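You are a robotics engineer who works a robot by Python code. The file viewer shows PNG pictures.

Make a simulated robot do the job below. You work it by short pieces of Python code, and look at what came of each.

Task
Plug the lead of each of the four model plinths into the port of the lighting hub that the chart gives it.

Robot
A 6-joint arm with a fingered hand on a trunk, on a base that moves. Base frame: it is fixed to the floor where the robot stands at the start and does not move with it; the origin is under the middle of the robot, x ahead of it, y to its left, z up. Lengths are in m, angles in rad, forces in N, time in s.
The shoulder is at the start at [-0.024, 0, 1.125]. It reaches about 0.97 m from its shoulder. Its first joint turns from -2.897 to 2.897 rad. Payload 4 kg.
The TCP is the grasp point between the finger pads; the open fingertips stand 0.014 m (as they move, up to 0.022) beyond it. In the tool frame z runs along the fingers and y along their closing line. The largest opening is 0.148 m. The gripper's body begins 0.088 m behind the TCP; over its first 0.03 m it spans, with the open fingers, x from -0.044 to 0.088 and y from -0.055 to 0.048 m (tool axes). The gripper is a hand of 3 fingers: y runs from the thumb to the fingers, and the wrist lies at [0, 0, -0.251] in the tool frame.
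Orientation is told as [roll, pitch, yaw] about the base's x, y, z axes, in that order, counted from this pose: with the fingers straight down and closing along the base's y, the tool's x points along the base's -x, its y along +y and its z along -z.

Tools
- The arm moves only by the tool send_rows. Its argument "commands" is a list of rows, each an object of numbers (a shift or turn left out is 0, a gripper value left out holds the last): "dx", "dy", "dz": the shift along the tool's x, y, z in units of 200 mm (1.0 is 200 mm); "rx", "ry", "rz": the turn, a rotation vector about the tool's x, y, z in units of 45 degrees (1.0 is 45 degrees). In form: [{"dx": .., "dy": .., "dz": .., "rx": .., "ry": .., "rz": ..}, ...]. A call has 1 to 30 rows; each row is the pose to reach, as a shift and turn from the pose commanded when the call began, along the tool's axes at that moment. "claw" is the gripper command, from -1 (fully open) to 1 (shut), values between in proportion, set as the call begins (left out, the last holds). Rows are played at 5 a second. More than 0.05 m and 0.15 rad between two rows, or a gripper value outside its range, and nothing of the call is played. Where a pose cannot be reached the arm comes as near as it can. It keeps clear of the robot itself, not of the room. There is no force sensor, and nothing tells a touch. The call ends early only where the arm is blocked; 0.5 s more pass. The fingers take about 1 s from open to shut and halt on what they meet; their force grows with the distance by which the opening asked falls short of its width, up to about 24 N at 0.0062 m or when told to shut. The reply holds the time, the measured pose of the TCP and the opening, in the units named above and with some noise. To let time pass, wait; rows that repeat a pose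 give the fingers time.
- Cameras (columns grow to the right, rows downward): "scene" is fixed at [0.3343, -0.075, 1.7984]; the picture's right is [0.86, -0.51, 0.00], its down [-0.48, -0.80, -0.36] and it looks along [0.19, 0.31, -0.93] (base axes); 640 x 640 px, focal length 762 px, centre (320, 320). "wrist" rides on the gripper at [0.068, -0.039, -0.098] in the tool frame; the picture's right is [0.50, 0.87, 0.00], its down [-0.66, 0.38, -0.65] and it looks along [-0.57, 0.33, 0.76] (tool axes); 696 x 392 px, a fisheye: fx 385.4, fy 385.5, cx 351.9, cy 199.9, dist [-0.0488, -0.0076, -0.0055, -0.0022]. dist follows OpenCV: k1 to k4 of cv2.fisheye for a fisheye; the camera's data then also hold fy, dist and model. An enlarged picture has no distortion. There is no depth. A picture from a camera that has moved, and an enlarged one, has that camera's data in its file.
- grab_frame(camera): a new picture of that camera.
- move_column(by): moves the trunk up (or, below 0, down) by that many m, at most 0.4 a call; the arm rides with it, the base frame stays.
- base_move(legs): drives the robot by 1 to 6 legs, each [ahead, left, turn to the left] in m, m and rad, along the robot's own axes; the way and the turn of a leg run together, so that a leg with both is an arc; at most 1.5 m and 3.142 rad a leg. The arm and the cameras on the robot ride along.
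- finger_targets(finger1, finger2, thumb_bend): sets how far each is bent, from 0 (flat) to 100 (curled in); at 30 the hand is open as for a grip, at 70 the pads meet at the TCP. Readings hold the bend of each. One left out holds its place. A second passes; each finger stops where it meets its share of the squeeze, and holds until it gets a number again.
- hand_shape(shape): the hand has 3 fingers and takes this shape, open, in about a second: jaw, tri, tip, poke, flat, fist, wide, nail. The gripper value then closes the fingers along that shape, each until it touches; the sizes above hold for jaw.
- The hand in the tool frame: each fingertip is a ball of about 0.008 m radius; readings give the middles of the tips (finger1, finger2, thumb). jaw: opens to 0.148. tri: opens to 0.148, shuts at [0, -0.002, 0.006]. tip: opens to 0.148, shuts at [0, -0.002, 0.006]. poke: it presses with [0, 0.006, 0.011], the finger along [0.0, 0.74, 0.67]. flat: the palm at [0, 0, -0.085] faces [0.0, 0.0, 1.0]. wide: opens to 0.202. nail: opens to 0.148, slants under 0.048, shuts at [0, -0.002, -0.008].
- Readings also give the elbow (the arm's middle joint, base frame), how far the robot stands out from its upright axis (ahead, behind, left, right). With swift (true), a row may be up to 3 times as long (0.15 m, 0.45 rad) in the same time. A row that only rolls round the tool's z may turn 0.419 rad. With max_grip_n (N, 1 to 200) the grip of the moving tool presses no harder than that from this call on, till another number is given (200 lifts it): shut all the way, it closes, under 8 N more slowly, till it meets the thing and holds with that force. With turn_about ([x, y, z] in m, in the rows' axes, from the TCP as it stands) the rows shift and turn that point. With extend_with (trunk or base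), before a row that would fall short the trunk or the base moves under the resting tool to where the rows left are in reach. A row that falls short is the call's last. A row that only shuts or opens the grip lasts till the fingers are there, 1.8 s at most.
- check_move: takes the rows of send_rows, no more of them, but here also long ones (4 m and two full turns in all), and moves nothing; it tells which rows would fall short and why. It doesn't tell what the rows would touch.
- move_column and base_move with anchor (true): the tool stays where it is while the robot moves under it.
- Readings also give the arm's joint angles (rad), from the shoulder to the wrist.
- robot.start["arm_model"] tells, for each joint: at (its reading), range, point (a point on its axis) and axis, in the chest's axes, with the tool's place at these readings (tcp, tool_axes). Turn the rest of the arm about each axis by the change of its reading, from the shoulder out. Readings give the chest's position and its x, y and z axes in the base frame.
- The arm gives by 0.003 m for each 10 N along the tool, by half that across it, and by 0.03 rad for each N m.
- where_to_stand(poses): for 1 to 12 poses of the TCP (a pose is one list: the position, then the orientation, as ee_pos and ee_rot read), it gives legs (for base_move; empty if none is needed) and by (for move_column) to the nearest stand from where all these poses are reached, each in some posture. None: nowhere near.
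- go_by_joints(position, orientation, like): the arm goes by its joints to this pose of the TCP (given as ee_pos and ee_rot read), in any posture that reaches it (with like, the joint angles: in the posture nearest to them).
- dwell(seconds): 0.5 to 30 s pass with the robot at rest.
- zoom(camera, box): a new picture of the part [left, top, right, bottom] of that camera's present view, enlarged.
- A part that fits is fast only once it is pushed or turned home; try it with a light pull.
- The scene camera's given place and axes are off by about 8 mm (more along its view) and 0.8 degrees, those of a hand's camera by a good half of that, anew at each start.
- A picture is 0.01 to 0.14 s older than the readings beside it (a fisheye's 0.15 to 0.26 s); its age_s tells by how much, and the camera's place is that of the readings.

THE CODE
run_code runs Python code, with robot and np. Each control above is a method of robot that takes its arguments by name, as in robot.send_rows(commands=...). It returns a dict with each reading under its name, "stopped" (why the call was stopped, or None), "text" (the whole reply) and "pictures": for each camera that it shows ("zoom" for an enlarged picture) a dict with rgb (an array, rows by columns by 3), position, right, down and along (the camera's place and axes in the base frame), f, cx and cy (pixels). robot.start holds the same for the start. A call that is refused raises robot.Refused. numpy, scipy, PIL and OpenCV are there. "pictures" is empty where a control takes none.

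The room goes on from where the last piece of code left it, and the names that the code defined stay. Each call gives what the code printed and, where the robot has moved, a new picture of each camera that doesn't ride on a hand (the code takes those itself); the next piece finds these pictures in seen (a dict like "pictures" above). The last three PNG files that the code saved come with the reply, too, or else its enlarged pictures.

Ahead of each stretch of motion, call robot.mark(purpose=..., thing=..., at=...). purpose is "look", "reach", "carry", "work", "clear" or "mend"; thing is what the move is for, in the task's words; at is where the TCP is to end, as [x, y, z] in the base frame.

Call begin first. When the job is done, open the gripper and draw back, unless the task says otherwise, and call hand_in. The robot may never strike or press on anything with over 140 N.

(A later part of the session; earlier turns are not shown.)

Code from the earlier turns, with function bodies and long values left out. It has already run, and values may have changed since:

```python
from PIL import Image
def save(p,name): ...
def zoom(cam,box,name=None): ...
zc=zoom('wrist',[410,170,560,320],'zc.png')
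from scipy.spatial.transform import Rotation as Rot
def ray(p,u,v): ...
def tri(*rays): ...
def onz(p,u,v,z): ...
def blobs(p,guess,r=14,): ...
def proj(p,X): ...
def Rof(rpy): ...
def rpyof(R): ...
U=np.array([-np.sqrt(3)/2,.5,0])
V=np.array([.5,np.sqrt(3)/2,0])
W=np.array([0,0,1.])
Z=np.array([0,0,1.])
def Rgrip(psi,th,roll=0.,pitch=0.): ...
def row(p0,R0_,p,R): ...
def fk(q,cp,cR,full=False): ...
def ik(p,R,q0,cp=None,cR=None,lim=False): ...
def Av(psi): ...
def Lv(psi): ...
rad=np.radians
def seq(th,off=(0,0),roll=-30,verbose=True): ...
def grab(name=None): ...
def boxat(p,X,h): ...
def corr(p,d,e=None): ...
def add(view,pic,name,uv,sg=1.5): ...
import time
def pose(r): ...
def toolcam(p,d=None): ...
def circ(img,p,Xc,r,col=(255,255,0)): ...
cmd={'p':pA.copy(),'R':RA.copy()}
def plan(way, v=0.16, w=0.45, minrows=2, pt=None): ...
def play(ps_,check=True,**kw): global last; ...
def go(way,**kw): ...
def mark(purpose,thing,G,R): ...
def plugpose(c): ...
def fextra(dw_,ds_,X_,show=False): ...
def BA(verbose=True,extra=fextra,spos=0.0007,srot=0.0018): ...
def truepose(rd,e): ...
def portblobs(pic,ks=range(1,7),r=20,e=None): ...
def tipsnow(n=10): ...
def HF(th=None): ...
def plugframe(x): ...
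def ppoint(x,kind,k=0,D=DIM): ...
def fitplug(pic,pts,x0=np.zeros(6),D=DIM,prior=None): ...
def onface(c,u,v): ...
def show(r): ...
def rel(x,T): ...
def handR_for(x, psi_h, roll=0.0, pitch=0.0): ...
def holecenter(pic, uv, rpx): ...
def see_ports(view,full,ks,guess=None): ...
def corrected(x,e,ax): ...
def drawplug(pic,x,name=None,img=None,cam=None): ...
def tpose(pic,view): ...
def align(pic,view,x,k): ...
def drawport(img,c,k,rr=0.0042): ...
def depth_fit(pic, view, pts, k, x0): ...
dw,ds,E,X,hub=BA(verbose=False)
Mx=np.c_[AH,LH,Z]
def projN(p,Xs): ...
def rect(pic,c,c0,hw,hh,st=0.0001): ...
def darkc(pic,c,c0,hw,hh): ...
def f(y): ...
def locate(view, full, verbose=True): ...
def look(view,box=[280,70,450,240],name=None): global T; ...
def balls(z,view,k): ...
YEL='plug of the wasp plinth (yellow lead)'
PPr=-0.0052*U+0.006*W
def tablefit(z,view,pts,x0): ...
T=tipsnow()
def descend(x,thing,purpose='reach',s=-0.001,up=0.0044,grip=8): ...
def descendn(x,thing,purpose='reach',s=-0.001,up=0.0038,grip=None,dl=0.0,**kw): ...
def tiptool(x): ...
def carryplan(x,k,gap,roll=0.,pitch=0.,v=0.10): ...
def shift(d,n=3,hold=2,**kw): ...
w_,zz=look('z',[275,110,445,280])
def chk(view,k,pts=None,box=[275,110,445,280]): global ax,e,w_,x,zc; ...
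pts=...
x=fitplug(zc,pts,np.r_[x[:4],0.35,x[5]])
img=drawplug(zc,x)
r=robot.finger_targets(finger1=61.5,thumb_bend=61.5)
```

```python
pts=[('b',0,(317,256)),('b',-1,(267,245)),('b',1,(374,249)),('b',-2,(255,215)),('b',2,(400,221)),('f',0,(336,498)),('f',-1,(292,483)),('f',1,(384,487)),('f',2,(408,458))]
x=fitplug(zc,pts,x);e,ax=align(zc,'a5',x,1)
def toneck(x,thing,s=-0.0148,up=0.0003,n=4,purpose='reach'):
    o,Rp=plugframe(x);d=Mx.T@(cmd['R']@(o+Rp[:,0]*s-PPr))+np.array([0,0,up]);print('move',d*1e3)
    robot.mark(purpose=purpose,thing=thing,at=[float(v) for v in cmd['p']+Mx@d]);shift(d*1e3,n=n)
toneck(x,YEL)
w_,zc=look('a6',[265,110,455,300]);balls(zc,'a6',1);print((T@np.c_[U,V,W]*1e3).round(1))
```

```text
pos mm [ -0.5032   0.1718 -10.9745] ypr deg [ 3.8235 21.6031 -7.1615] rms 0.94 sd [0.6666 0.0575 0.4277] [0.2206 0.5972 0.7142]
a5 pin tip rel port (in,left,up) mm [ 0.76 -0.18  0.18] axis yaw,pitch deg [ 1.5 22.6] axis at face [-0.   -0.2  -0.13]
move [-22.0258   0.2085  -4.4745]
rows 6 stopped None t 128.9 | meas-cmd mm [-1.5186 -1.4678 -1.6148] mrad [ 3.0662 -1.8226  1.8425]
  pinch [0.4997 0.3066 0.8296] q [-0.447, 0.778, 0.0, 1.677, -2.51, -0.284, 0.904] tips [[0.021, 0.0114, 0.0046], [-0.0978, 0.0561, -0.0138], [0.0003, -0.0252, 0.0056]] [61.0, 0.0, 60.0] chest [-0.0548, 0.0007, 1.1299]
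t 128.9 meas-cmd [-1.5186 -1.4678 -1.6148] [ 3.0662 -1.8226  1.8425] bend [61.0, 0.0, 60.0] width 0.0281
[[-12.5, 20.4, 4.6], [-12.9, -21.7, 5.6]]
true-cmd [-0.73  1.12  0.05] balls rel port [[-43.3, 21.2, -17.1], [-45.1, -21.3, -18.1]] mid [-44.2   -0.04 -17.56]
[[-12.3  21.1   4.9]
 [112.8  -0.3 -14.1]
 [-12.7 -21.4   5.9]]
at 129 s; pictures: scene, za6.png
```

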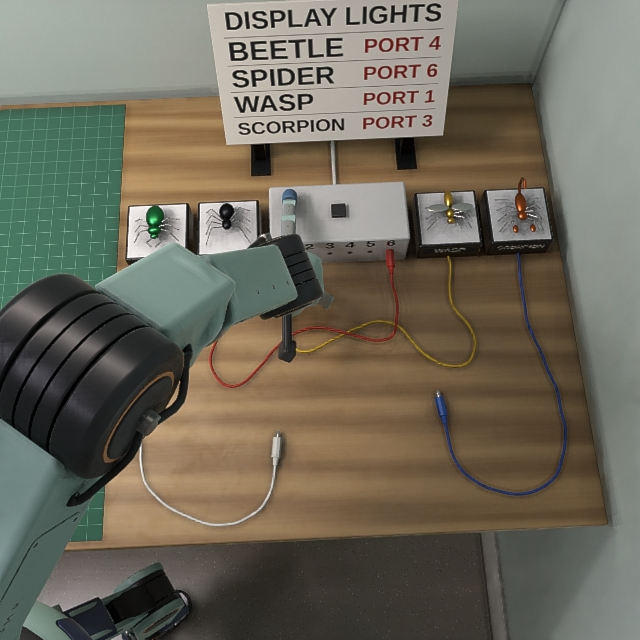

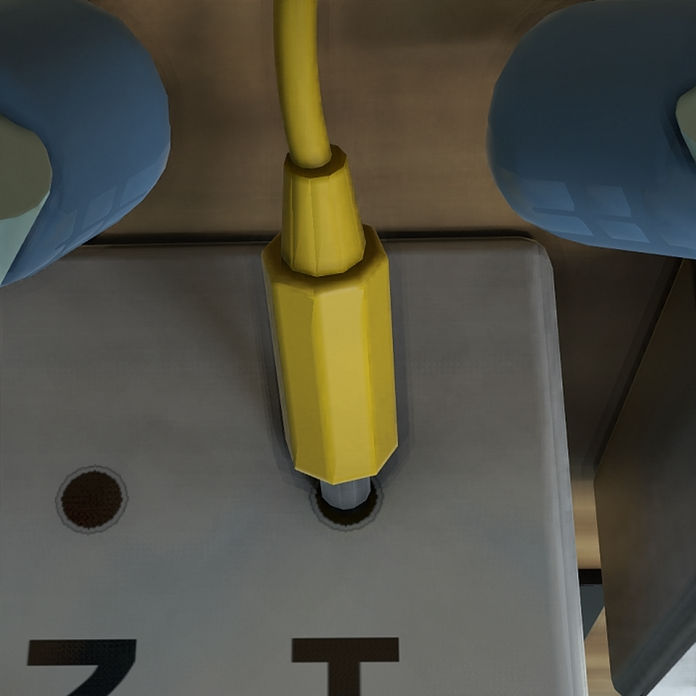

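```python
pts=[('b',0,(317,294)),('b',-1,(272,281)),('b',1,(367,285)),('b',-2,(261,254)),('b',2,(388,259)),('f',0,(333,483)),('f',-1,(295,470)),('f',1,(376,474)),('f',2,(398,447))]
x=fitplug(zc,pts,np.r_[0.022,0,-0.006,x[3:]]);e,ax=align(zc,'a6',x,1)
xd=depth_fit(zc,'a6',pts,1,x)
for xx in (x,xd):
    o,Rp=plugframe(np.r_[xx[:5],0]);print('pinch in plug frame',((PPr-o)@Rp*1e3).round(2))
drawplug(zc,x,'o.png');
```

```text
pos mm [22.9898 -0.0647 -6.8912] ypr deg [ 4.0089 22.2906 -6.2883] rms 1.15 sd [1.0147 0.0638 0.4864] [0.2576 0.6072 0.7585]
a6 pin tip rel port (in,left,up) mm [ 1.4  -0.18  0.24] axis yaw,pitch deg [ 1.7 23.3] axis at face [ 0.   -0.22 -0.37]
pos mm [22.4628 -0.0426 -6.6399] ypr deg [ 4.1205 22.0473 -6.5334] rms 1.16 sd [0.3242 0.0579 0.148 ] [0.2103 0.4427 0.7144]
  constrained depth mm 0.92 yaw,pitch [ 1.8 23. ]
pinch in plug frame [-15.89   1.12   1.07]
pinch in plug frame [-15.5    1.09   0.57]
at 129 s; pictures: o.png
```

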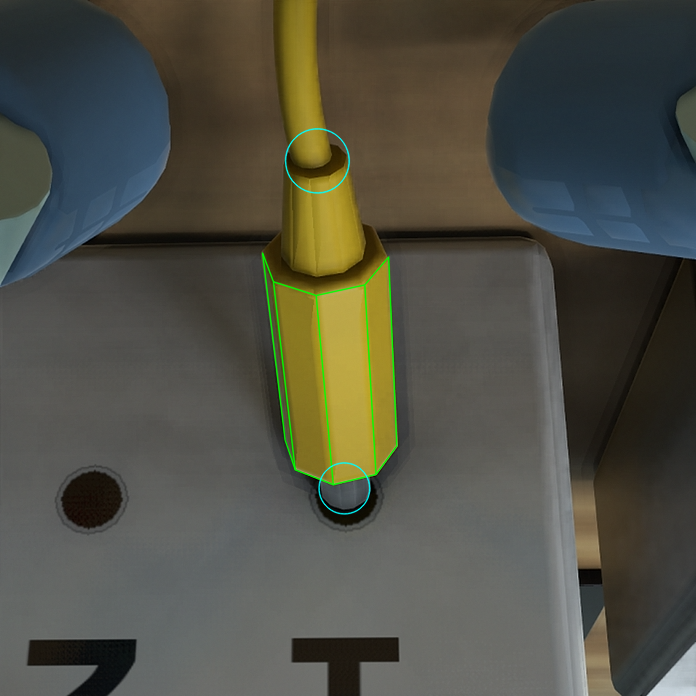

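```python
r=robot.finger_targets(finger1=70,thumb_bend=70);last=r;show(r);time.sleep(0.4)
w_,zc=look('a7',[265,110,455,300]);balls(zc,'a7',1);print((T@np.c_[U,V,W]*1e3).round(1))
```

```text
t 130.2 meas-cmd [-1.5186 -1.3678 -1.7148] [ 3.0662 -1.8226  1.8425] bend [64.0, 0.0, 69.0] width 0.0108
[[-8.7, 14.5, 9.0], [-7.0, -11.0, 7.6]]
true-cmd [-0.51  1.06 -0.04] balls rel port [[-37.5, 12.0, -17.8], [-36.9, -8.6, -16.1]] mid [-37.19   1.71 -16.97]
[[ -7.   12.3   7.9]
 [112.8  -0.3 -14.1]
 [ -5.1  -8.4   7. ]]
at 130 s; pictures: scene, za7.png
```

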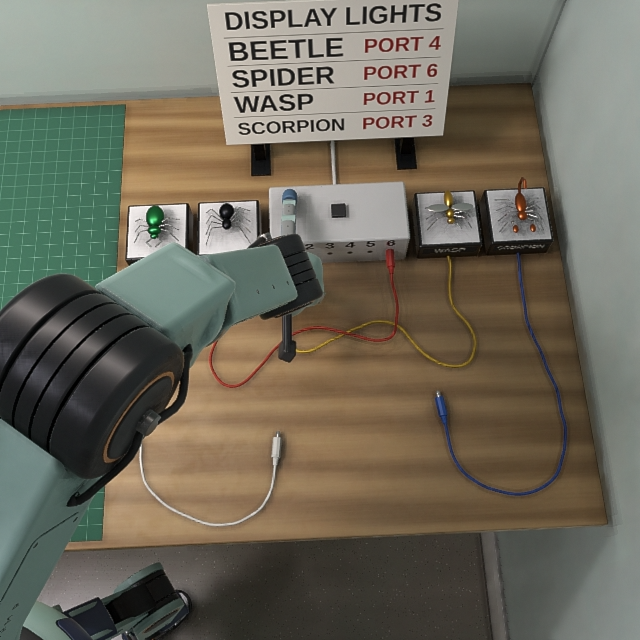

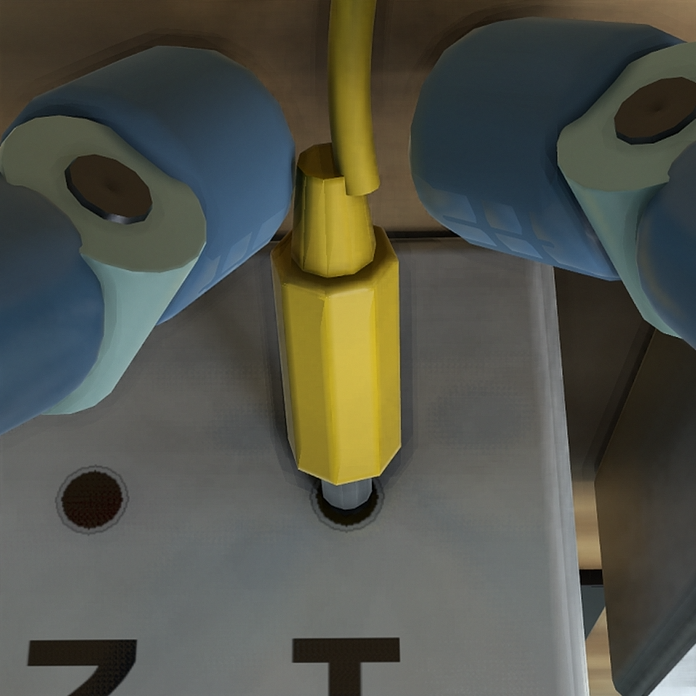

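```python
r=robot.dwell(seconds=0.5);last=r;show(r)
w_,zc=look('a8',[265,110,455,300]);balls(zc,'a8',1);print((T@np.c_[U,V,W]*1e3).round(1))
```

```text
t 130.9 meas-cmd [-1.8186 -1.8678 -1.9148] [ 3.0662 -1.8226  1.8425] bend [67.0, 0.0, 70.0] width 0.0032
[[-4.5, 10.9, 6.7], [-3.7, -7.0, 6.1]]
true-cmd [-0.88  1.06 -0.19] balls rel port [[-36.6, 11.0, -16.3], [-36.7, -6.9, -15.0]] mid [-36.67   2.03 -15.67]
[[ -5.3  11.3   6.9]
 [112.8  -0.3 -14.1]
 [ -4.1  -6.7   6. ]]
at 131 s; pictures: scene, za8.png
```

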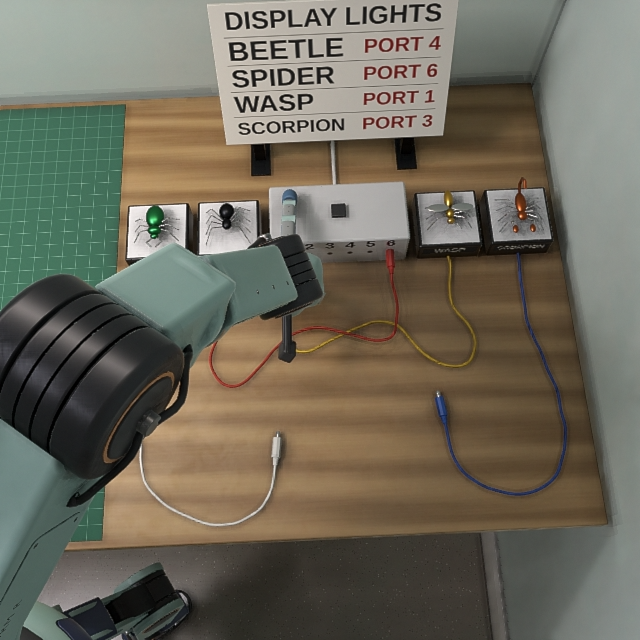

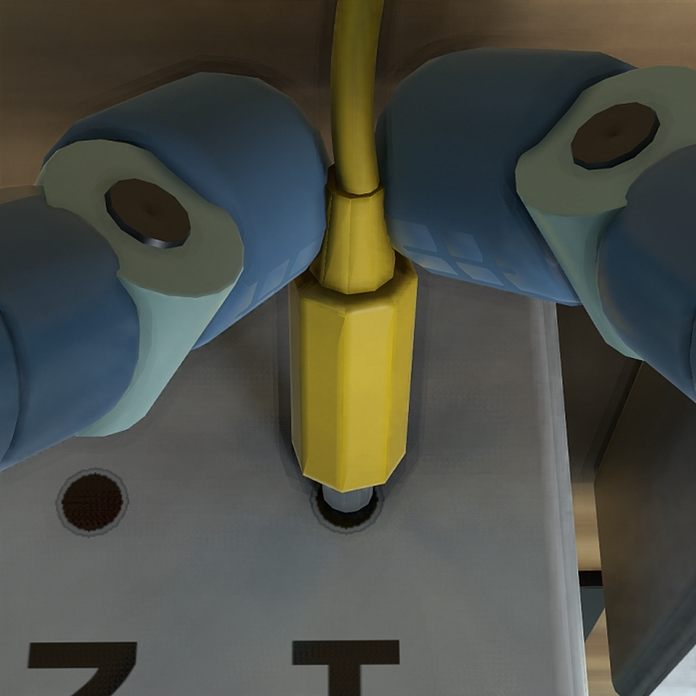

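```python
pts=[('b',0,(345,317)),('b',-1,(301,302)),('b',1,(395,308)),('b',-2,(288,274)),('b',2,(417,280)),('f',0,(342,492)),('f',-1,(304,478)),('f',1,(385,483)),('f',2,(406,455))]
x=fitplug(zc,pts,x);e,ax=align(zc,'a8',x,1);rel(x,T)
xd=depth_fit(zc,'a8',pts,1,x);rel(xd,T)
drawplug(zc,x,'o.png');
```

```text
pos mm [24.3068  1.8546 -5.8625] ypr deg [-0.0273 18.9001 -5.9153] rms 1.32 sd [1.0589 0.0672 0.4944] [0.2453 0.555  0.7272]
a8 pin tip rel port (in,left,up) mm [ 3.18 -0.08 -0.39] axis yaw,pitch deg [-2.4 19.8] axis at face [ 0.    0.05 -1.54]
tip in plug frame [-17.6   9.4  -1.3] 9.5
tip in plug frame [-16.5  -8.5  -0.3] 8.5
axis below pinch line mm -0.81
pos mm [22.0549  1.8012 -4.8049] ypr deg [-0.0531 18.0674 -5.8433] rms 1.47 sd [0.3344 0.0566 0.1489] [0.2005 0.3999 0.6749]
  constrained depth mm 1.03 yaw,pitch [-2.4 19. ]
tip in plug frame [-15.7   9.5  -3.3] 10.0
tip in plug frame [-14.7  -8.5  -2.3] 8.8
axis below pinch line mm -2.75
at 131 s; pictures: o.png
```

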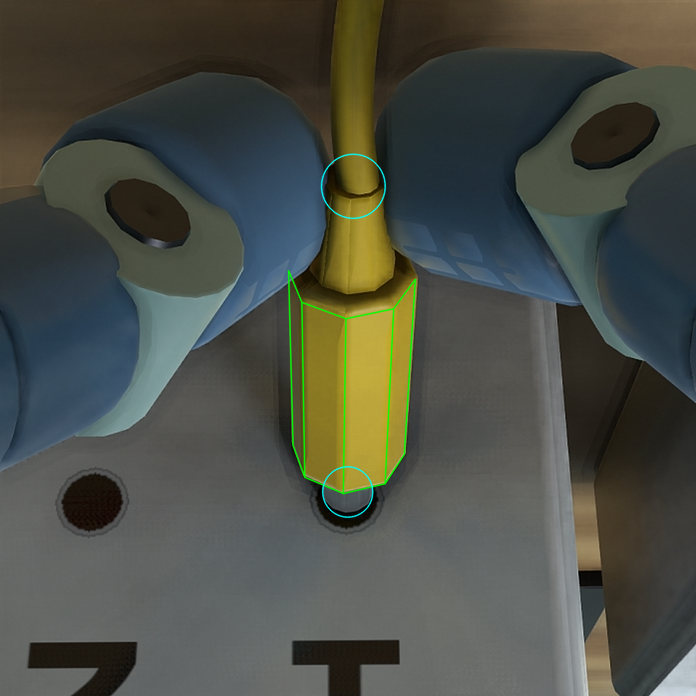

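```python
robot.mark(purpose='mend',thing=YEL,at=[float(v) for v in cmd['p']+Z*0.002])
r=robot.finger_targets(finger1=65.8,thumb_bend=66);last=r;show(r)
shift([0.8,-0.8,1.9],n=2,hold=1)
w_,zc=look('a9',[265,110,455,300]);balls(zc,'a9',1);print((T@np.c_[U,V,W]*1e3).round(1))
```

```text
t 132.1 meas-cmd [-1.7186 -1.7678 -1.8148] [ 3.0662 -1.8226  1.8425] bend [65.0, 0.0, 66.0] width 0.0136
[[-8.4, 16.2, 5.6], [-8.2, -13.8, 5.4]]
rows 3 stopped None t 132.8 | meas-cmd mm [-2.     -0.7001 -0.1148] mrad [ 2.603  -0.9374  0.8416]
  pinch [0.5003 0.3078 0.8331] q [-0.447, 0.777, 0.0, 1.676, -2.519, -0.288, 0.915] tips [[0.0154, 0.0098, 0.0056], [-0.0978, 0.0561, -0.0138], [0.0002, -0.0161, 0.0054]] [65.0, 0.0, 66.0] chest [-0.0548, 0.0007, 1.1299]
t 132.8 meas-cmd [-2.     -0.7001 -0.1148] [ 2.603  -0.9374  0.8416] bend [65.0, 0.0, 66.0] width 0.014
[[-8.4, 16.2, 5.6], [-8.2, -13.8, 5.4]]
true-cmd [-1.26  0.58 -0.87] balls rel port [[-39.5, 14.2, -15.6], [-40.2, -15.0, -15.3]] mid [-39.83  -0.4  -15.42]
[[ -8.6  15.6   6. ]
 [112.7  -0.2 -14. ]
 [ -8.1 -13.6   6. ]]
at 133 s; pictures: scene, za9.png
```

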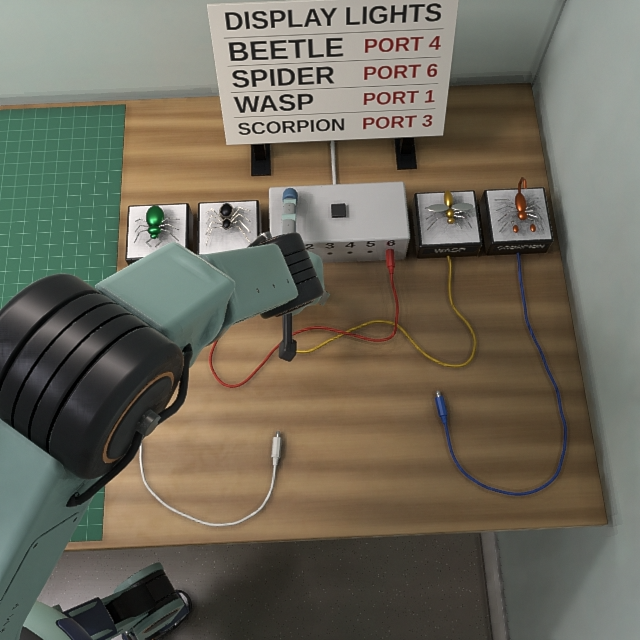

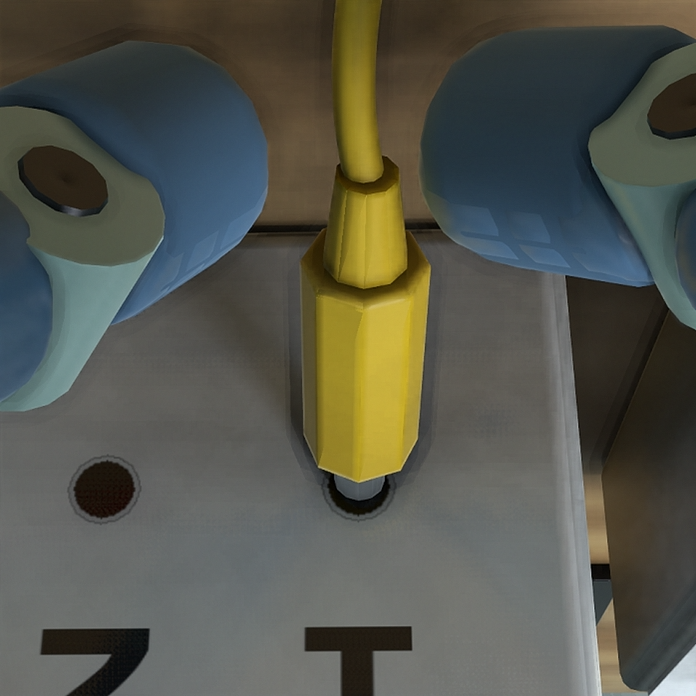

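```python
pts=[('b',0,(361,305)),('b',-1,(315,291)),('b',1,(410,294)),('b',-2,(301,261)),('b',2,(431,266)),('f',0,(357,481)),('f',-1,(318,468)),('f',1,(401,471)),('f',2,(419,440)),('f',-2,(303,437))]
x=fitplug(zc,pts,x);e,ax=align(zc,'a9',x,1);rel(x,T)
xd=depth_fit(zc,'a9',pts,1,x);rel(xd,T)
for xx in (x,xd):
    o,Rp=plugframe(np.r_[xx[:5],0]);print('pinch in plug frame',((PPr-o)@Rp*1e3).round(2))
drawplug(zc,xd,'o.png');
```

```text
pos mm [22.1134  3.0516 -6.1246] ypr deg [ 0.2404 18.1079 -3.5563] rms 1.18 sd [0.9607 0.0626 0.4627] [0.2203 0.4847 0.6384]
a9 pin tip rel port (in,left,up) mm [ 1.58 -0.03  0.28] axis yaw,pitch deg [-2.2 19.2] axis at face [ 0.    0.04 -0.27]
tip in plug frame [-18.7  12.6  -1.3] 12.7
tip in plug frame [-18.3 -16.6  -1.2] 16.6
axis below pinch line mm -1.25
pos mm [21.7297  3.0375 -5.9395] ypr deg [ 0.2296 17.9703 -3.534 ] rms 1.14 sd [0.3042 0.0536 0.1435] [0.1927 0.3582 0.6208]
  constrained depth mm 1.21 yaw,pitch [-2.2 19. ]
tip in plug frame [-18.4  12.6  -1.6] 12.7
tip in plug frame [-18.  -16.5  -1.5] 16.6
axis below pinch line mm -1.59
pinch in plug frame [-15.38  -2.99  -1.08]
pinch in plug frame [-15.07  -2.98  -1.41]
at 133 s; pictures: o.png
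```

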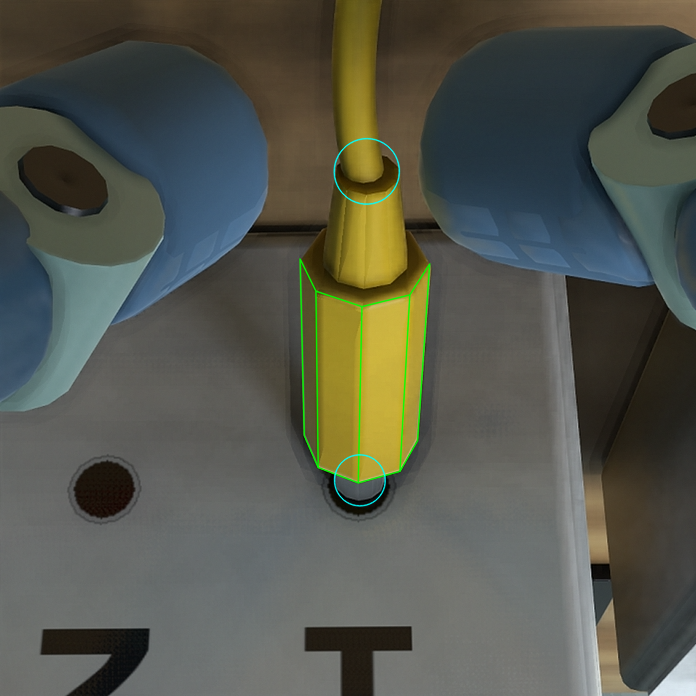

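```python
shift([0.0,1.0,3.0],n=2,hold=1)
r=robot.finger_targets(finger1=70,thumb_bend=70);last=r;show(r)
r=robot.dwell(seconds=0.5);last=r;show(r)
w_,zc=look('b1',[265,110,455,300]);balls(zc,'b1',1);print((T@np.c_[U,V,W]*1e3).round(1))
```

```text
rows 3 stopped None t 133.5 | meas-cmd mm [-0.0164  0.4317  0.8852] mrad [ 4.3602 -2.2796 -0.8203]
  pinch [0.5014 0.3094 0.837 ] q [-0.449, 0.768, 0.0, 1.677, -2.531, -0.293, 0.927] tips [[0.0154, 0.0098, 0.0056], [-0.0978, 0.0561, -0.0138], [0.0002, -0.0161, 0.0054]] [65.0, 0.0, 66.0] chest [-0.0549, 0.0007, 1.1299]
t 133.5 meas-cmd [-0.0164  0.4317  0.8852] [ 4.3602 -2.2796 -0.8203] bend [65.0, 0.0, 66.0] width 0.014
[[-8.4, 16.2, 5.6], [-8.2, -13.8, 5.4]]
t 134.8 meas-cmd [0.0836 0.0317 0.3852] [ 1.7677 -1.3732  0.5062] bend [66.0, 0.0, 70.0] width 0.0043
[[-5.5, 11.8, 7.7], [-3.8, -7.3, 7.3]]
t 135.3 meas-cmd [-0.0164 -0.0683  0.3852] [ 2.6879 -3.1506 -2.4929] bend [66.0, 0.0, 70.0] width 0.0034
[[-5.5, 11.8, 7.7], [-4.4, -6.9, 6.1]]
true-cmd [-0.64  0.03 -0.17] balls rel port [[-36.0, 10.7, -12.7], [-35.8, -7.8, -10.0]] mid [-35.88   1.45 -11.35]
[[ -6.2  11.8   8. ]
 [112.7  -0.2 -14. ]
 [ -4.2  -6.7   5.9]]
at 135 s; pictures: scene, zb1.png
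```

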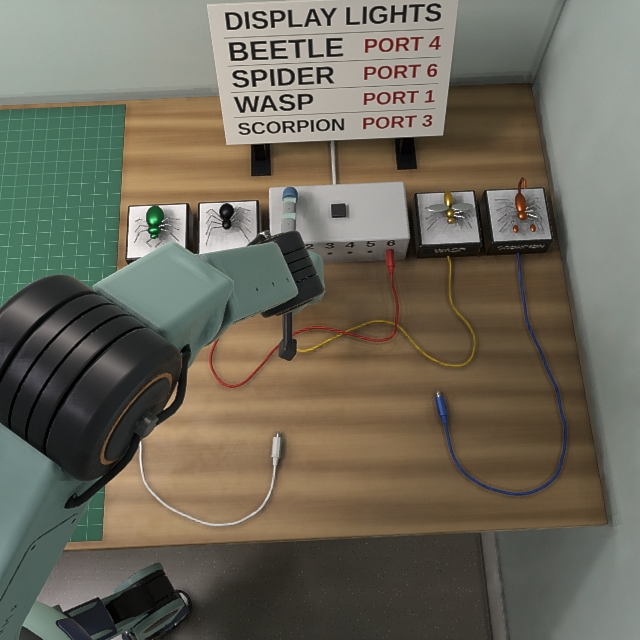

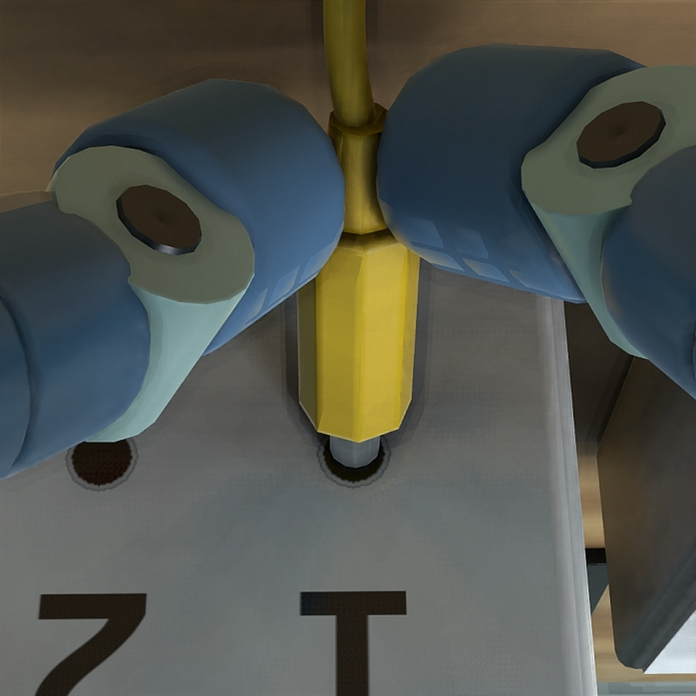

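```python
pts=[('b',0,(361,256)),('b',1,(407,249)),('f',0,(358,441)),('f',-1,(318,431)),('f',1,(399,430)),('f',2,(412,398)),('f',-2,(299,399))]
xd=depth_fit(zc,'b1',pts,1,x);rel(xd,T)
drawplug(zc,xd,'o.png');x=xd
```

```text
pos mm [20.414   2.5789 -9.9383] ypr deg [ 0.2755 18.4706  0.4536] rms 1.36 sd [0.3141 0.0884 0.1702] [0.2571 0.4317 0.8694]
  constrained depth mm 0.5 yaw,pitch [-2.2 19.3]
tip in plug frame [-13.4   9.3   0.1] 9.3
tip in plug frame [-11.6  -9.2   2.3] 9.5
axis below pinch line mm 1.19
at 135 s; pictures: o.png
```

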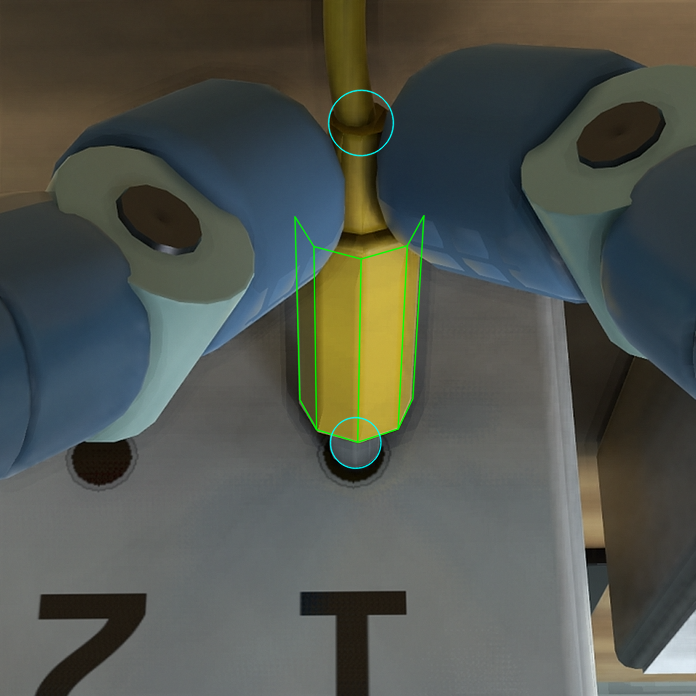

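```python
def swing(B,thing,up=0.0008,pre=0.0007,n=6,dyaw=None,**kw):
    piv=np.array([-0.0015,0,0]);d=B-piv;r0=np.hypot(d[0],d[2]);a0=np.arctan2(d[2],-d[0]);a1=up/r0
    bt=(T[0]+T[2])/2;b0=cmd['p']+cmd['R']@bt
    a=cmd['R']@HF()[:,0];dy=hub[3]-np.arctan2(a[1],a[0]) if dyaw is None else dyaw
    out=[]
    for i in range(n):
        f=(1-np.cos(np.pi*(i+1)/n))/2;an=a0+(a1-a0)*f;rr=r0-pre*min(1,2*f)
        q=piv+np.array([-rr*np.cos(an),d[1]*(1-f),rr*np.sin(an)])
        R=Rot.from_rotvec(Z*dy*f).as_matrix()@cmd['R'];out.append((b0+Mx@(q-B)-R@bt,R))
    robot.mark(purpose='work',thing=thing,at=[float(v) for v in out[-1][0]])
    r=play(out+[out[-1]]*2,**kw);show(r);time.sleep(0.3)
B=balls(zc,'b1',1)
swing(B,YEL)
w_,zc=look('b2',[275,110,445,280]);B=balls(zc,'b2',1);print((T@np.c_[U,V,W]*1e3).round(1))
```

```text
true-cmd [-0.64  0.03 -0.17] balls rel port [[-36.0, 10.7, -12.7], [-35.8, -7.8, -10.0]] mid [-35.88   1.45 -11.35]
rows 8 stopped None t 136.9 | meas-cmd mm [ 0.0469 -0.1424 -0.2472] mrad [-1.6231 -0.9787 -0.7159]
  pinch [0.5026 0.3071 0.8481] q [-0.44, 0.749, 0.0, 1.667, -2.569, -0.339, 0.922] tips [[0.0107, 0.0075, 0.0077], [-0.0978, 0.0561, -0.0138], [0.0001, -0.007, 0.0063]] [66.0, 0.0, 70.0] chest [-0.0548, 0.0006, 1.1299]
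t 136.9 meas-cmd [ 0.0469 -0.1424 -0.2472] [-1.6231 -0.9787 -0.7159] bend [66.0, 0.0, 70.0] width 0.0032
[[-5.5, 11.8, 7.7], [-3.6, -6.0, 6.3]]
true-cmd [-1.01 -0.38  0.27] balls rel port [[-37.9, 8.9, -0.1], [-36.3, -8.8, 2.8]] mid [-37.1    0.04   1.34]
[[ -6.1  11.8   7.9]
 [112.7  -0.2 -14.1]
 [ -3.6  -5.8   5.9]]
at 137 s; pictures: scene, zb2.png
```

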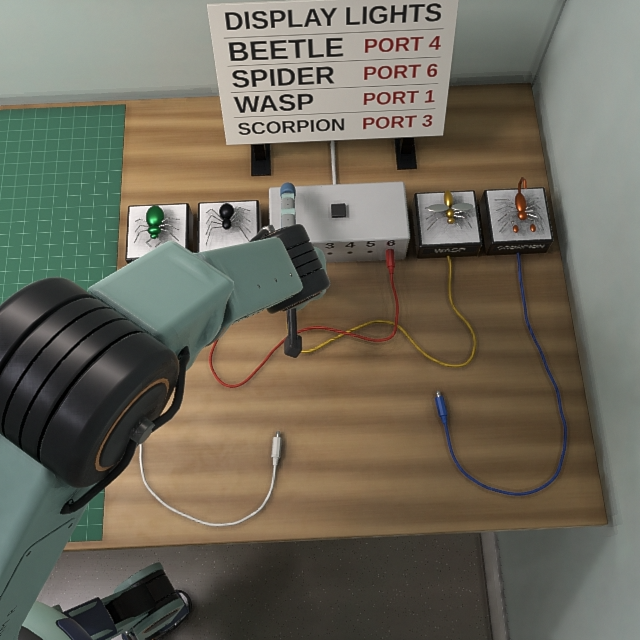

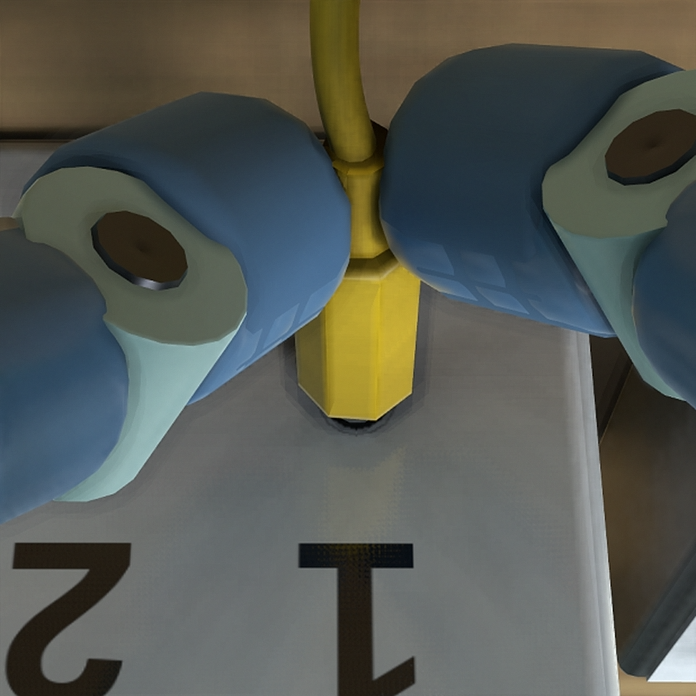

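```python
pts=[('b',0,(381,278)),('f',0,(376,420)),('f',-1,(328,417)),('f',1,(412,393)),('f',-2,(299,387))]
xd=depth_fit(zc,'b2',pts,1,np.array([0.02,0.002,-0.012,0,0,0.35]));rel(xd,T)
drawplug(zc,xd,'o.png');x=xd
```

```text
pos mm [ 23.0509   2.4481 -15.6044] ypr deg [ 0.9018  2.8519 17.8452] rms 0.56 sd [0.3822 0.1146 0.2218] [0.3065 0.4219 0.9482]
  constrained depth mm 3.14 yaw,pitch [1.  3.6]
tip in plug frame [-15.1   9.6   2.3] 9.9
tip in plug frame [-13.7  -8.    5. ] 9.5
axis below pinch line mm 3.75
at 137 s; pictures: o.png
```

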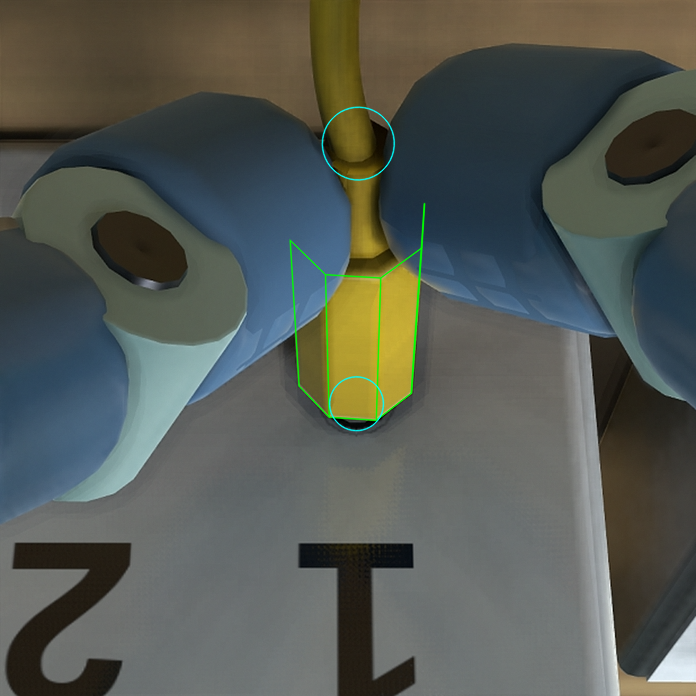

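```python
robot.mark(purpose='work',thing=YEL,at=[float(v) for v in cmd['p']-Z*0.002])
r=robot.finger_targets(finger1=65.8,thumb_bend=66);last=r;show(r)
shift([0.0,0.0,-2.2],n=2,hold=1,max_grip_n=21)
w_,zc=look('b3',[275,110,445,280]);B=balls(zc,'b3',1);print((T@np.c_[U,V,W]*1e3).round(1))
```

```text
t 138.2 meas-cmd [ 0.0469  0.1576 -0.2472] [-1.6231 -0.9787 -0.7159] bend [64.0, 0.0, 66.0] width 0.0139
[[-9.0, 16.2, 7.0], [-7.2, -12.5, 6.3]]
rows 3 stopped None t 139.0 | meas-cmd mm [ 0.1469  0.0576 -0.2472] mrad [-1.6231 -0.9787 -0.7159]
  pinch [0.5027 0.3073 0.8459] q [-0.442, 0.754, 0.0, 1.669, -2.56, -0.335, 0.913] tips [[0.0154, 0.0092, 0.006], [-0.0978, 0.0561, -0.0138], [0.0, -0.0144, 0.0063]] [65.0, 0.0, 66.0] chest [-0.0548, 0.0007, 1.1299]
t 139.0 meas-cmd [ 0.1469  0.0576 -0.2472] [-1.6231 -0.9787 -0.7159] bend [65.0, 0.0, 66.0] width 0.0137
[[-8.7, 15.7, 6.0], [-7.2, -12.5, 6.3]]
true-cmd [-0.61  0.67  0.7 ] balls rel port [[-40.5, 13.6, -1.0], [-39.6, -14.7, -0.5]] mid [-40.05  -0.52  -0.72]
[[ -8.5  15.5   5.9]
 [112.8  -0.3 -14.2]
 [ -7.6 -12.7   5.9]]
at 139 s; pictures: scene, zb3.png
```

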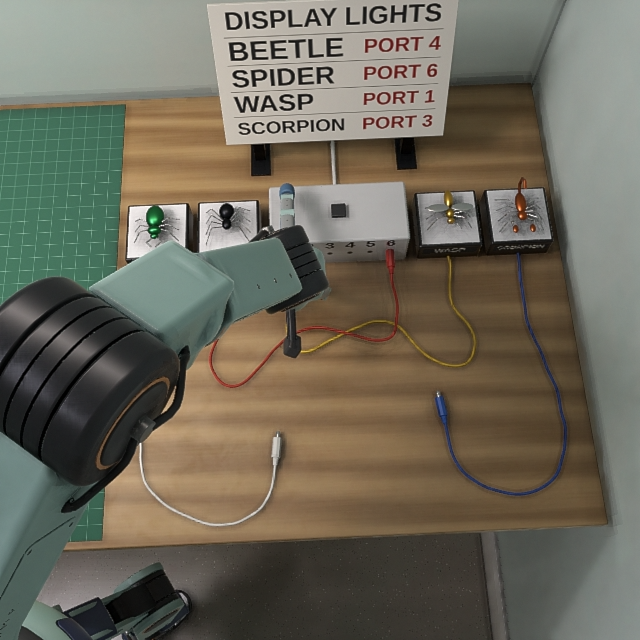

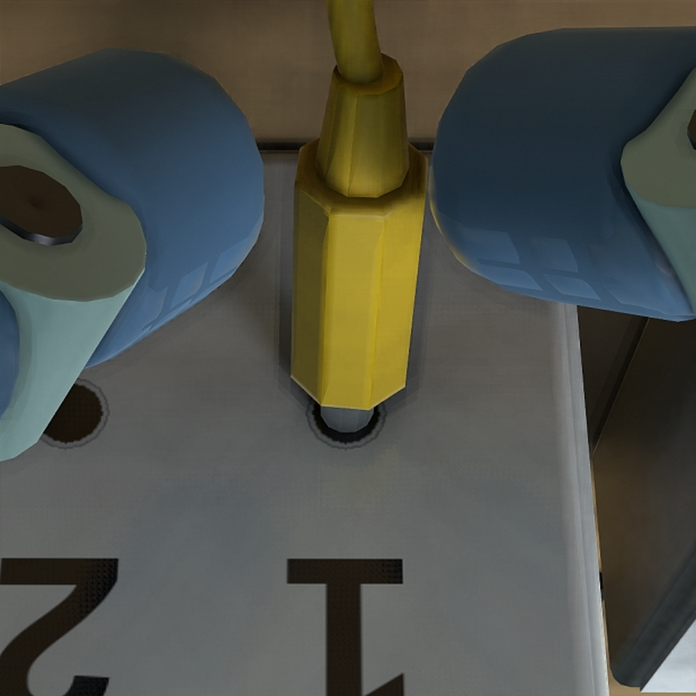

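```python
pts=[('b',0,(386,216)),('b',-1,(329,214)),('b',-2,(296,183)),('b',1,(422,186)),('f',0,(369,409)),('f',-1,(321,405)),('f',1,(406,386)),('f',-2,(291,378))]
x=fitplug(zc,pts,x);e,ax=align(zc,'b3',x,1);rel(x,T)
xd=depth_fit(zc,'b3',pts,1,x);rel(xd,T)
for xx in (x,xd):
    o,Rp=plugframe(np.r_[xx[:5],0]);print('pinch in plug frame',((PPr-o)@Rp*1e3).round(2))
drawplug(zc,xd,'o.png');x=xd
```

```text
pos mm [ 21.9955   2.2864 -18.672 ] ypr deg [-1.5477 14.3811 19.2485] rms 1.74 sd [1.1771 0.0757 0.6775] [0.226  0.5954 0.7993]
b3 pin tip rel port (in,left,up) mm [ 1.67 -0.21  0.4 ] axis yaw,pitch deg [-1.4 15.1] axis at face [ 0.   -0.16 -0.05]
tip in plug frame [-15.7  12.8   9.8] 16.1
tip in plug frame [-14.  -15.5   9.8] 18.3
axis below pinch line mm 9.76
pos mm [ 21.9338   2.3092 -18.6348] ypr deg [-1.4499 14.3626 19.0075] rms 1.67 sd [0.3075 0.0654 0.1693] [0.1957 0.3829 0.7511]
  constrained depth mm 1.61 yaw,pitch [-1.3 15.1]
tip in plug frame [-15.6  12.8   9.7] 16.1
tip in plug frame [-14.  -15.5   9.7] 18.3
axis below pinch line mm 9.71
pinch in plug frame [-11.97  -2.67  10.03]
pinch in plug frame [-11.93  -2.67   9.97]
at 139 s; pictures: o.png
```

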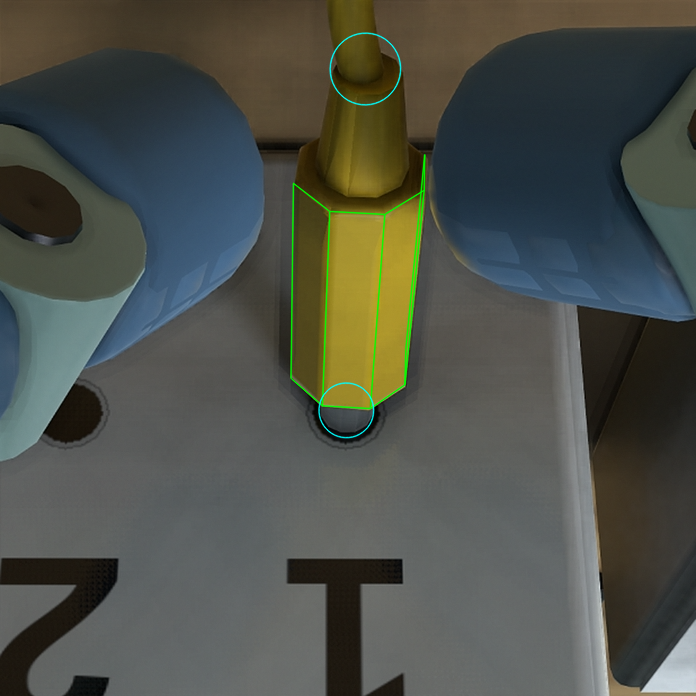

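```python
def toneck2(x,thing,th,s=-0.0143,up=0.0013,dl=-0.0018,purpose='reach',roll=0.,v=0.03):
    o,Rp=plugframe(np.r_[x[:5],0]);Rw=cmd['R']@Rp
    tg=cmd['p']+cmd['R']@o+Rw@np.array([s,dl,up]);Rn=Rgrip(np.arctan2(Rw[1,0],Rw[0,0]),th,roll)
    print('move',(tg-cmd['p']-cmd['R']@PPr)@Mx*1e3)
    robot.mark(purpose=purpose,thing=thing,at=[float(v) for v in tg-Rn@PPr])
    ps_=plan([(tg,Rn)],v=v,w=0.25,pt=PPr,minrows=3);play(ps_+[ps_[-1]]*2);show(last);time.sleep(0.3)
toneck2(x,YEL,rad(34),purpose='mend')
w_,zc=look('b4',[275,110,445,280]);B=balls(zc,'b4',1);print((T@np.c_[U,V,W]*1e3).round(1));save(w_,'w.png')
```

```text
move [-0.0083  0.8734 -8.9913]
rows 8 stopped None t 140.6 | meas-cmd mm [-0.0828 -1.0899 -0.2945] mrad [-0.3599 -1.806   7.7191]
  pinch [0.5005 0.3047 0.8351] q [-0.391, 0.759, 0.0, 1.801, -1.511, -0.311, -0.15] tips [[0.0154, 0.0092, 0.006], [-0.0978, 0.0561, -0.0138], [0.0, -0.0144, 0.0063]] [65.0, 0.0, 66.0] chest [-0.0549, 0.0007, 1.1299]
t 140.6 meas-cmd [-0.0828 -1.0899 -0.2945] [-0.3599 -1.806   7.7191] bend [65.0, 0.0, 66.0] width 0.0137
[[-8.7, 15.7, 6.0], [-7.2, -12.5, 6.3]]
true-cmd [ 0.18 -0.08  0.18] balls rel port [[-39.1, 13.7, -11.0], [-38.7, -14.6, -10.4]] mid [-38.92  -0.41 -10.7 ]
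[[ -8.5  15.5   5.8]
 [112.8  -0.2 -14.1]
 [ -7.5 -12.8   5.9]]
at 141 s; pictures: scene, zb4.png, w.png
```

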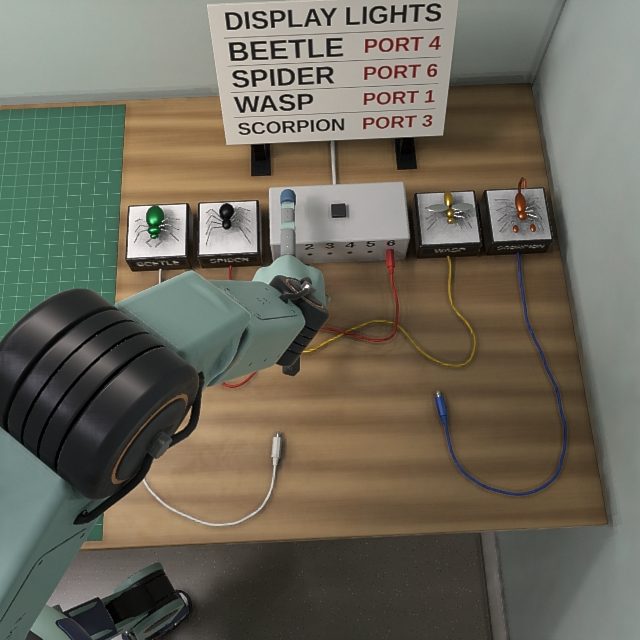

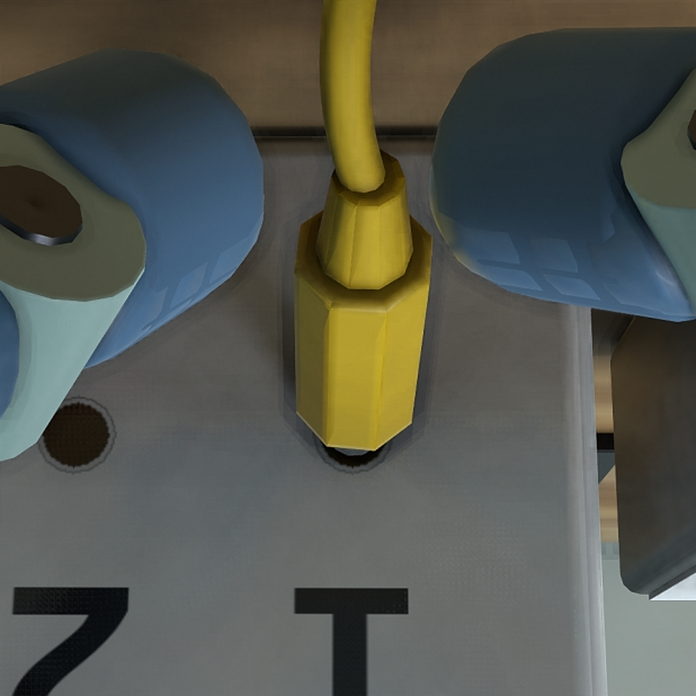

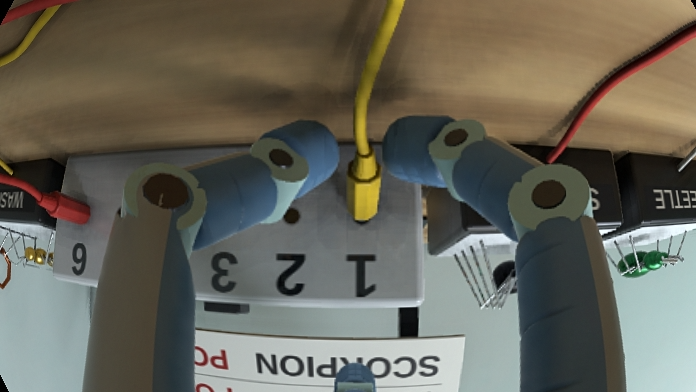

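```python
pts=[('b',0,(387,311)),('b',-1,(331,307)),('b',-2,(295,271)),('b',1,(429,279)),('f',0,(375,451)),('f',-1,(327,447)),('f',1,(412,423)),('f',-2,(297,414))]
x=fitplug(zc,pts,np.array([0.02,0.002,-0.012,0,0.05,0.33]));e,ax=align(zc,'b4',x,1)
xd=depth_fit(zc,'b4',pts,1,x);rel(xd,T)
for xx in (x,xd):
    o,Rp=plugframe(np.r_[xx[:5],0]);print('pinch in plug frame',((PPr-o)@Rp*1e3).round(2))
drawplug(zc,xd,'o.png');x=xd
```

```text
pos mm [ 21.7573   2.6516 -11.8506] ypr deg [-0.4574  2.7542 17.9052] rms 0.48 sd [1.1812 0.071  0.6178] [0.2152 0.3985 0.6751]
b4 pin tip rel port (in,left,up) mm [ 1.91 -0.07  0.33] axis yaw,pitch deg [-1.5 14.8] axis at face [ 0.   -0.02 -0.18]
pos mm [ 21.4175   2.6459 -11.6719] ypr deg [-0.438   2.6769 17.876 ] rms 0.47 sd [0.382  0.0608 0.1922] [0.1878 0.3031 0.6409]
  constrained depth mm 1.55 yaw,pitch [-1.5 14.7]
tip in plug frame [-16.8  12.7  -0.6] 12.8
tip in plug frame [-15.6 -15.5  -0.3] 15.5
axis below pinch line mm -0.45
pinch in plug frame [-13.88  -2.76   0.59]
pinch in plug frame [-13.55  -2.75   0.37]
at 141 s; pictures: o.png
```

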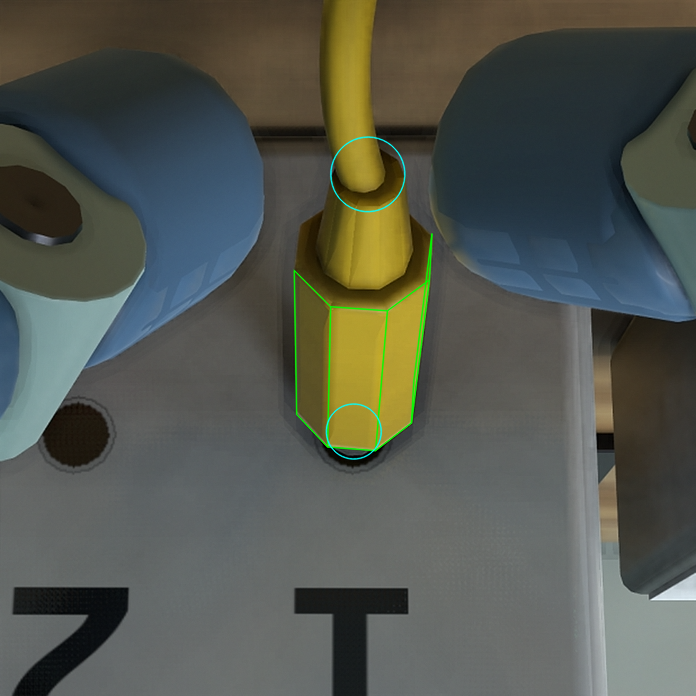

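```python
shift([-0.8,0.3,0.8],n=1,hold=1)
r=robot.finger_targets(finger1=70,thumb_bend=70);last=r;show(r);time.sleep(0.4)
w_,zc=look('b5',[275,110,445,280]);B=balls(zc,'b5',1);print((T@np.c_[U,V,W]*1e3).round(1))
```

```text
rows 2 stopped None t 141.1 | meas-cmd mm [ 0.3569 -0.0235  0.2055] mrad [-0.3599 -1.806   7.7191]
  pinch [0.5003 0.3052 0.8364] q [-0.391, 0.754, 0.0, 1.806, -1.504, -0.311, -0.155] tips [[0.0154, 0.0092, 0.006], [-0.0978, 0.0561, -0.0138], [0.0, -0.0144, 0.0063]] [65.0, 0.0, 66.0] chest [-0.0549, 0.0007, 1.1299]
t 141.1 meas-cmd [ 0.3569 -0.0235  0.2055] [-0.3599 -1.806   7.7191] bend [65.0, 0.0, 66.0] width 0.0137
[[-8.7, 15.7, 6.0], [-7.2, -12.5, 6.3]]
t 142.3 meas-cmd [-1.1431 -2.3235  0.6055] [-2.7225 -2.9522  3.2644] bend [67.0, 0.0, 70.0] width 0.0016
[[-4.3, 9.3, 7.2], [-3.8, -6.8, 5.5]]
true-cmd [-1.21  0.88  0.6 ] balls rel port [[-37.2, 9.4, -9.4], [-38.0, -7.3, -7.1]] mid [-37.57   1.03  -8.23]
[[ -4.8   9.9   7.9]
 [112.9  -0.4 -14.1]
 [ -3.9  -6.7   5.8]]
at 142 s; pictures: scene, zb5.png
```

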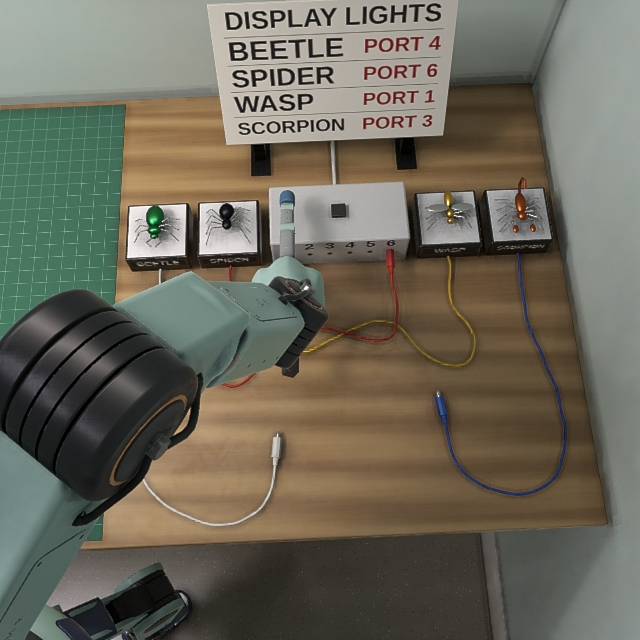

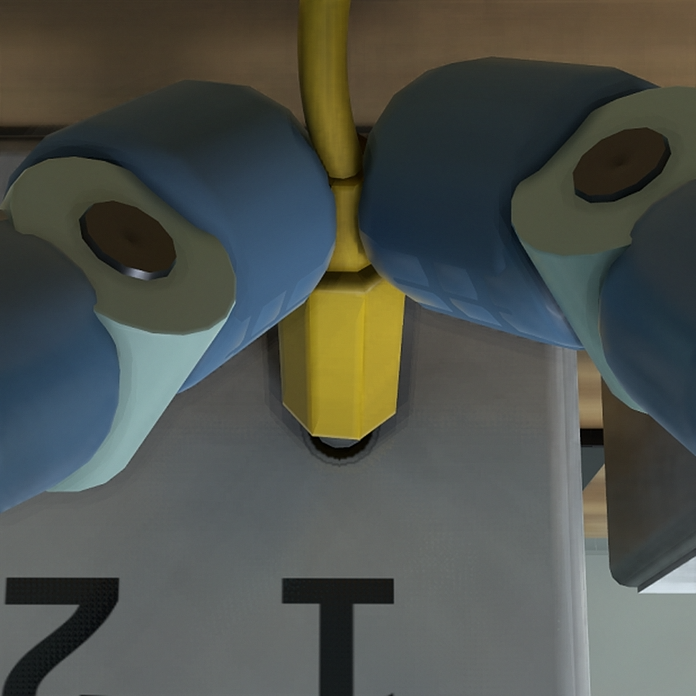

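```python
pts=[('b',0,(365,293)),('b',-1,(311,290)),('f',0,(360,440)),('f',-1,(312,436)),('f',1,(396,413)),('f',-2,(282,403))]
xd=depth_fit(zc,'b5',pts,1,x);rel(xd,T)
drawplug(zc,xd,'o.png');x=xd;e,ax=align(zc,'b5',x,1)
```

```text
pos mm [ 23.0441   1.1524 -13.8978] ypr deg [ 0.0792  4.1005 16.9021] rms 0.58 sd [0.3778 0.0937 0.1981] [0.2372 0.3442 0.8886]
  constrained depth mm 1.22 yaw,pitch [-0.9 16.1]
tip in plug frame [-14.    8.8   1.4] 8.9
tip in plug frame [-13.9  -7.9   3.6] 8.7
axis below pinch line mm 2.56
b5 pin tip rel port (in,left,up) mm [ 1.22 -0.08  0.36] axis yaw,pitch deg [-0.9 16.1] axis at face [ 0.   -0.06  0.01]
at 142 s; pictures: o.png
```

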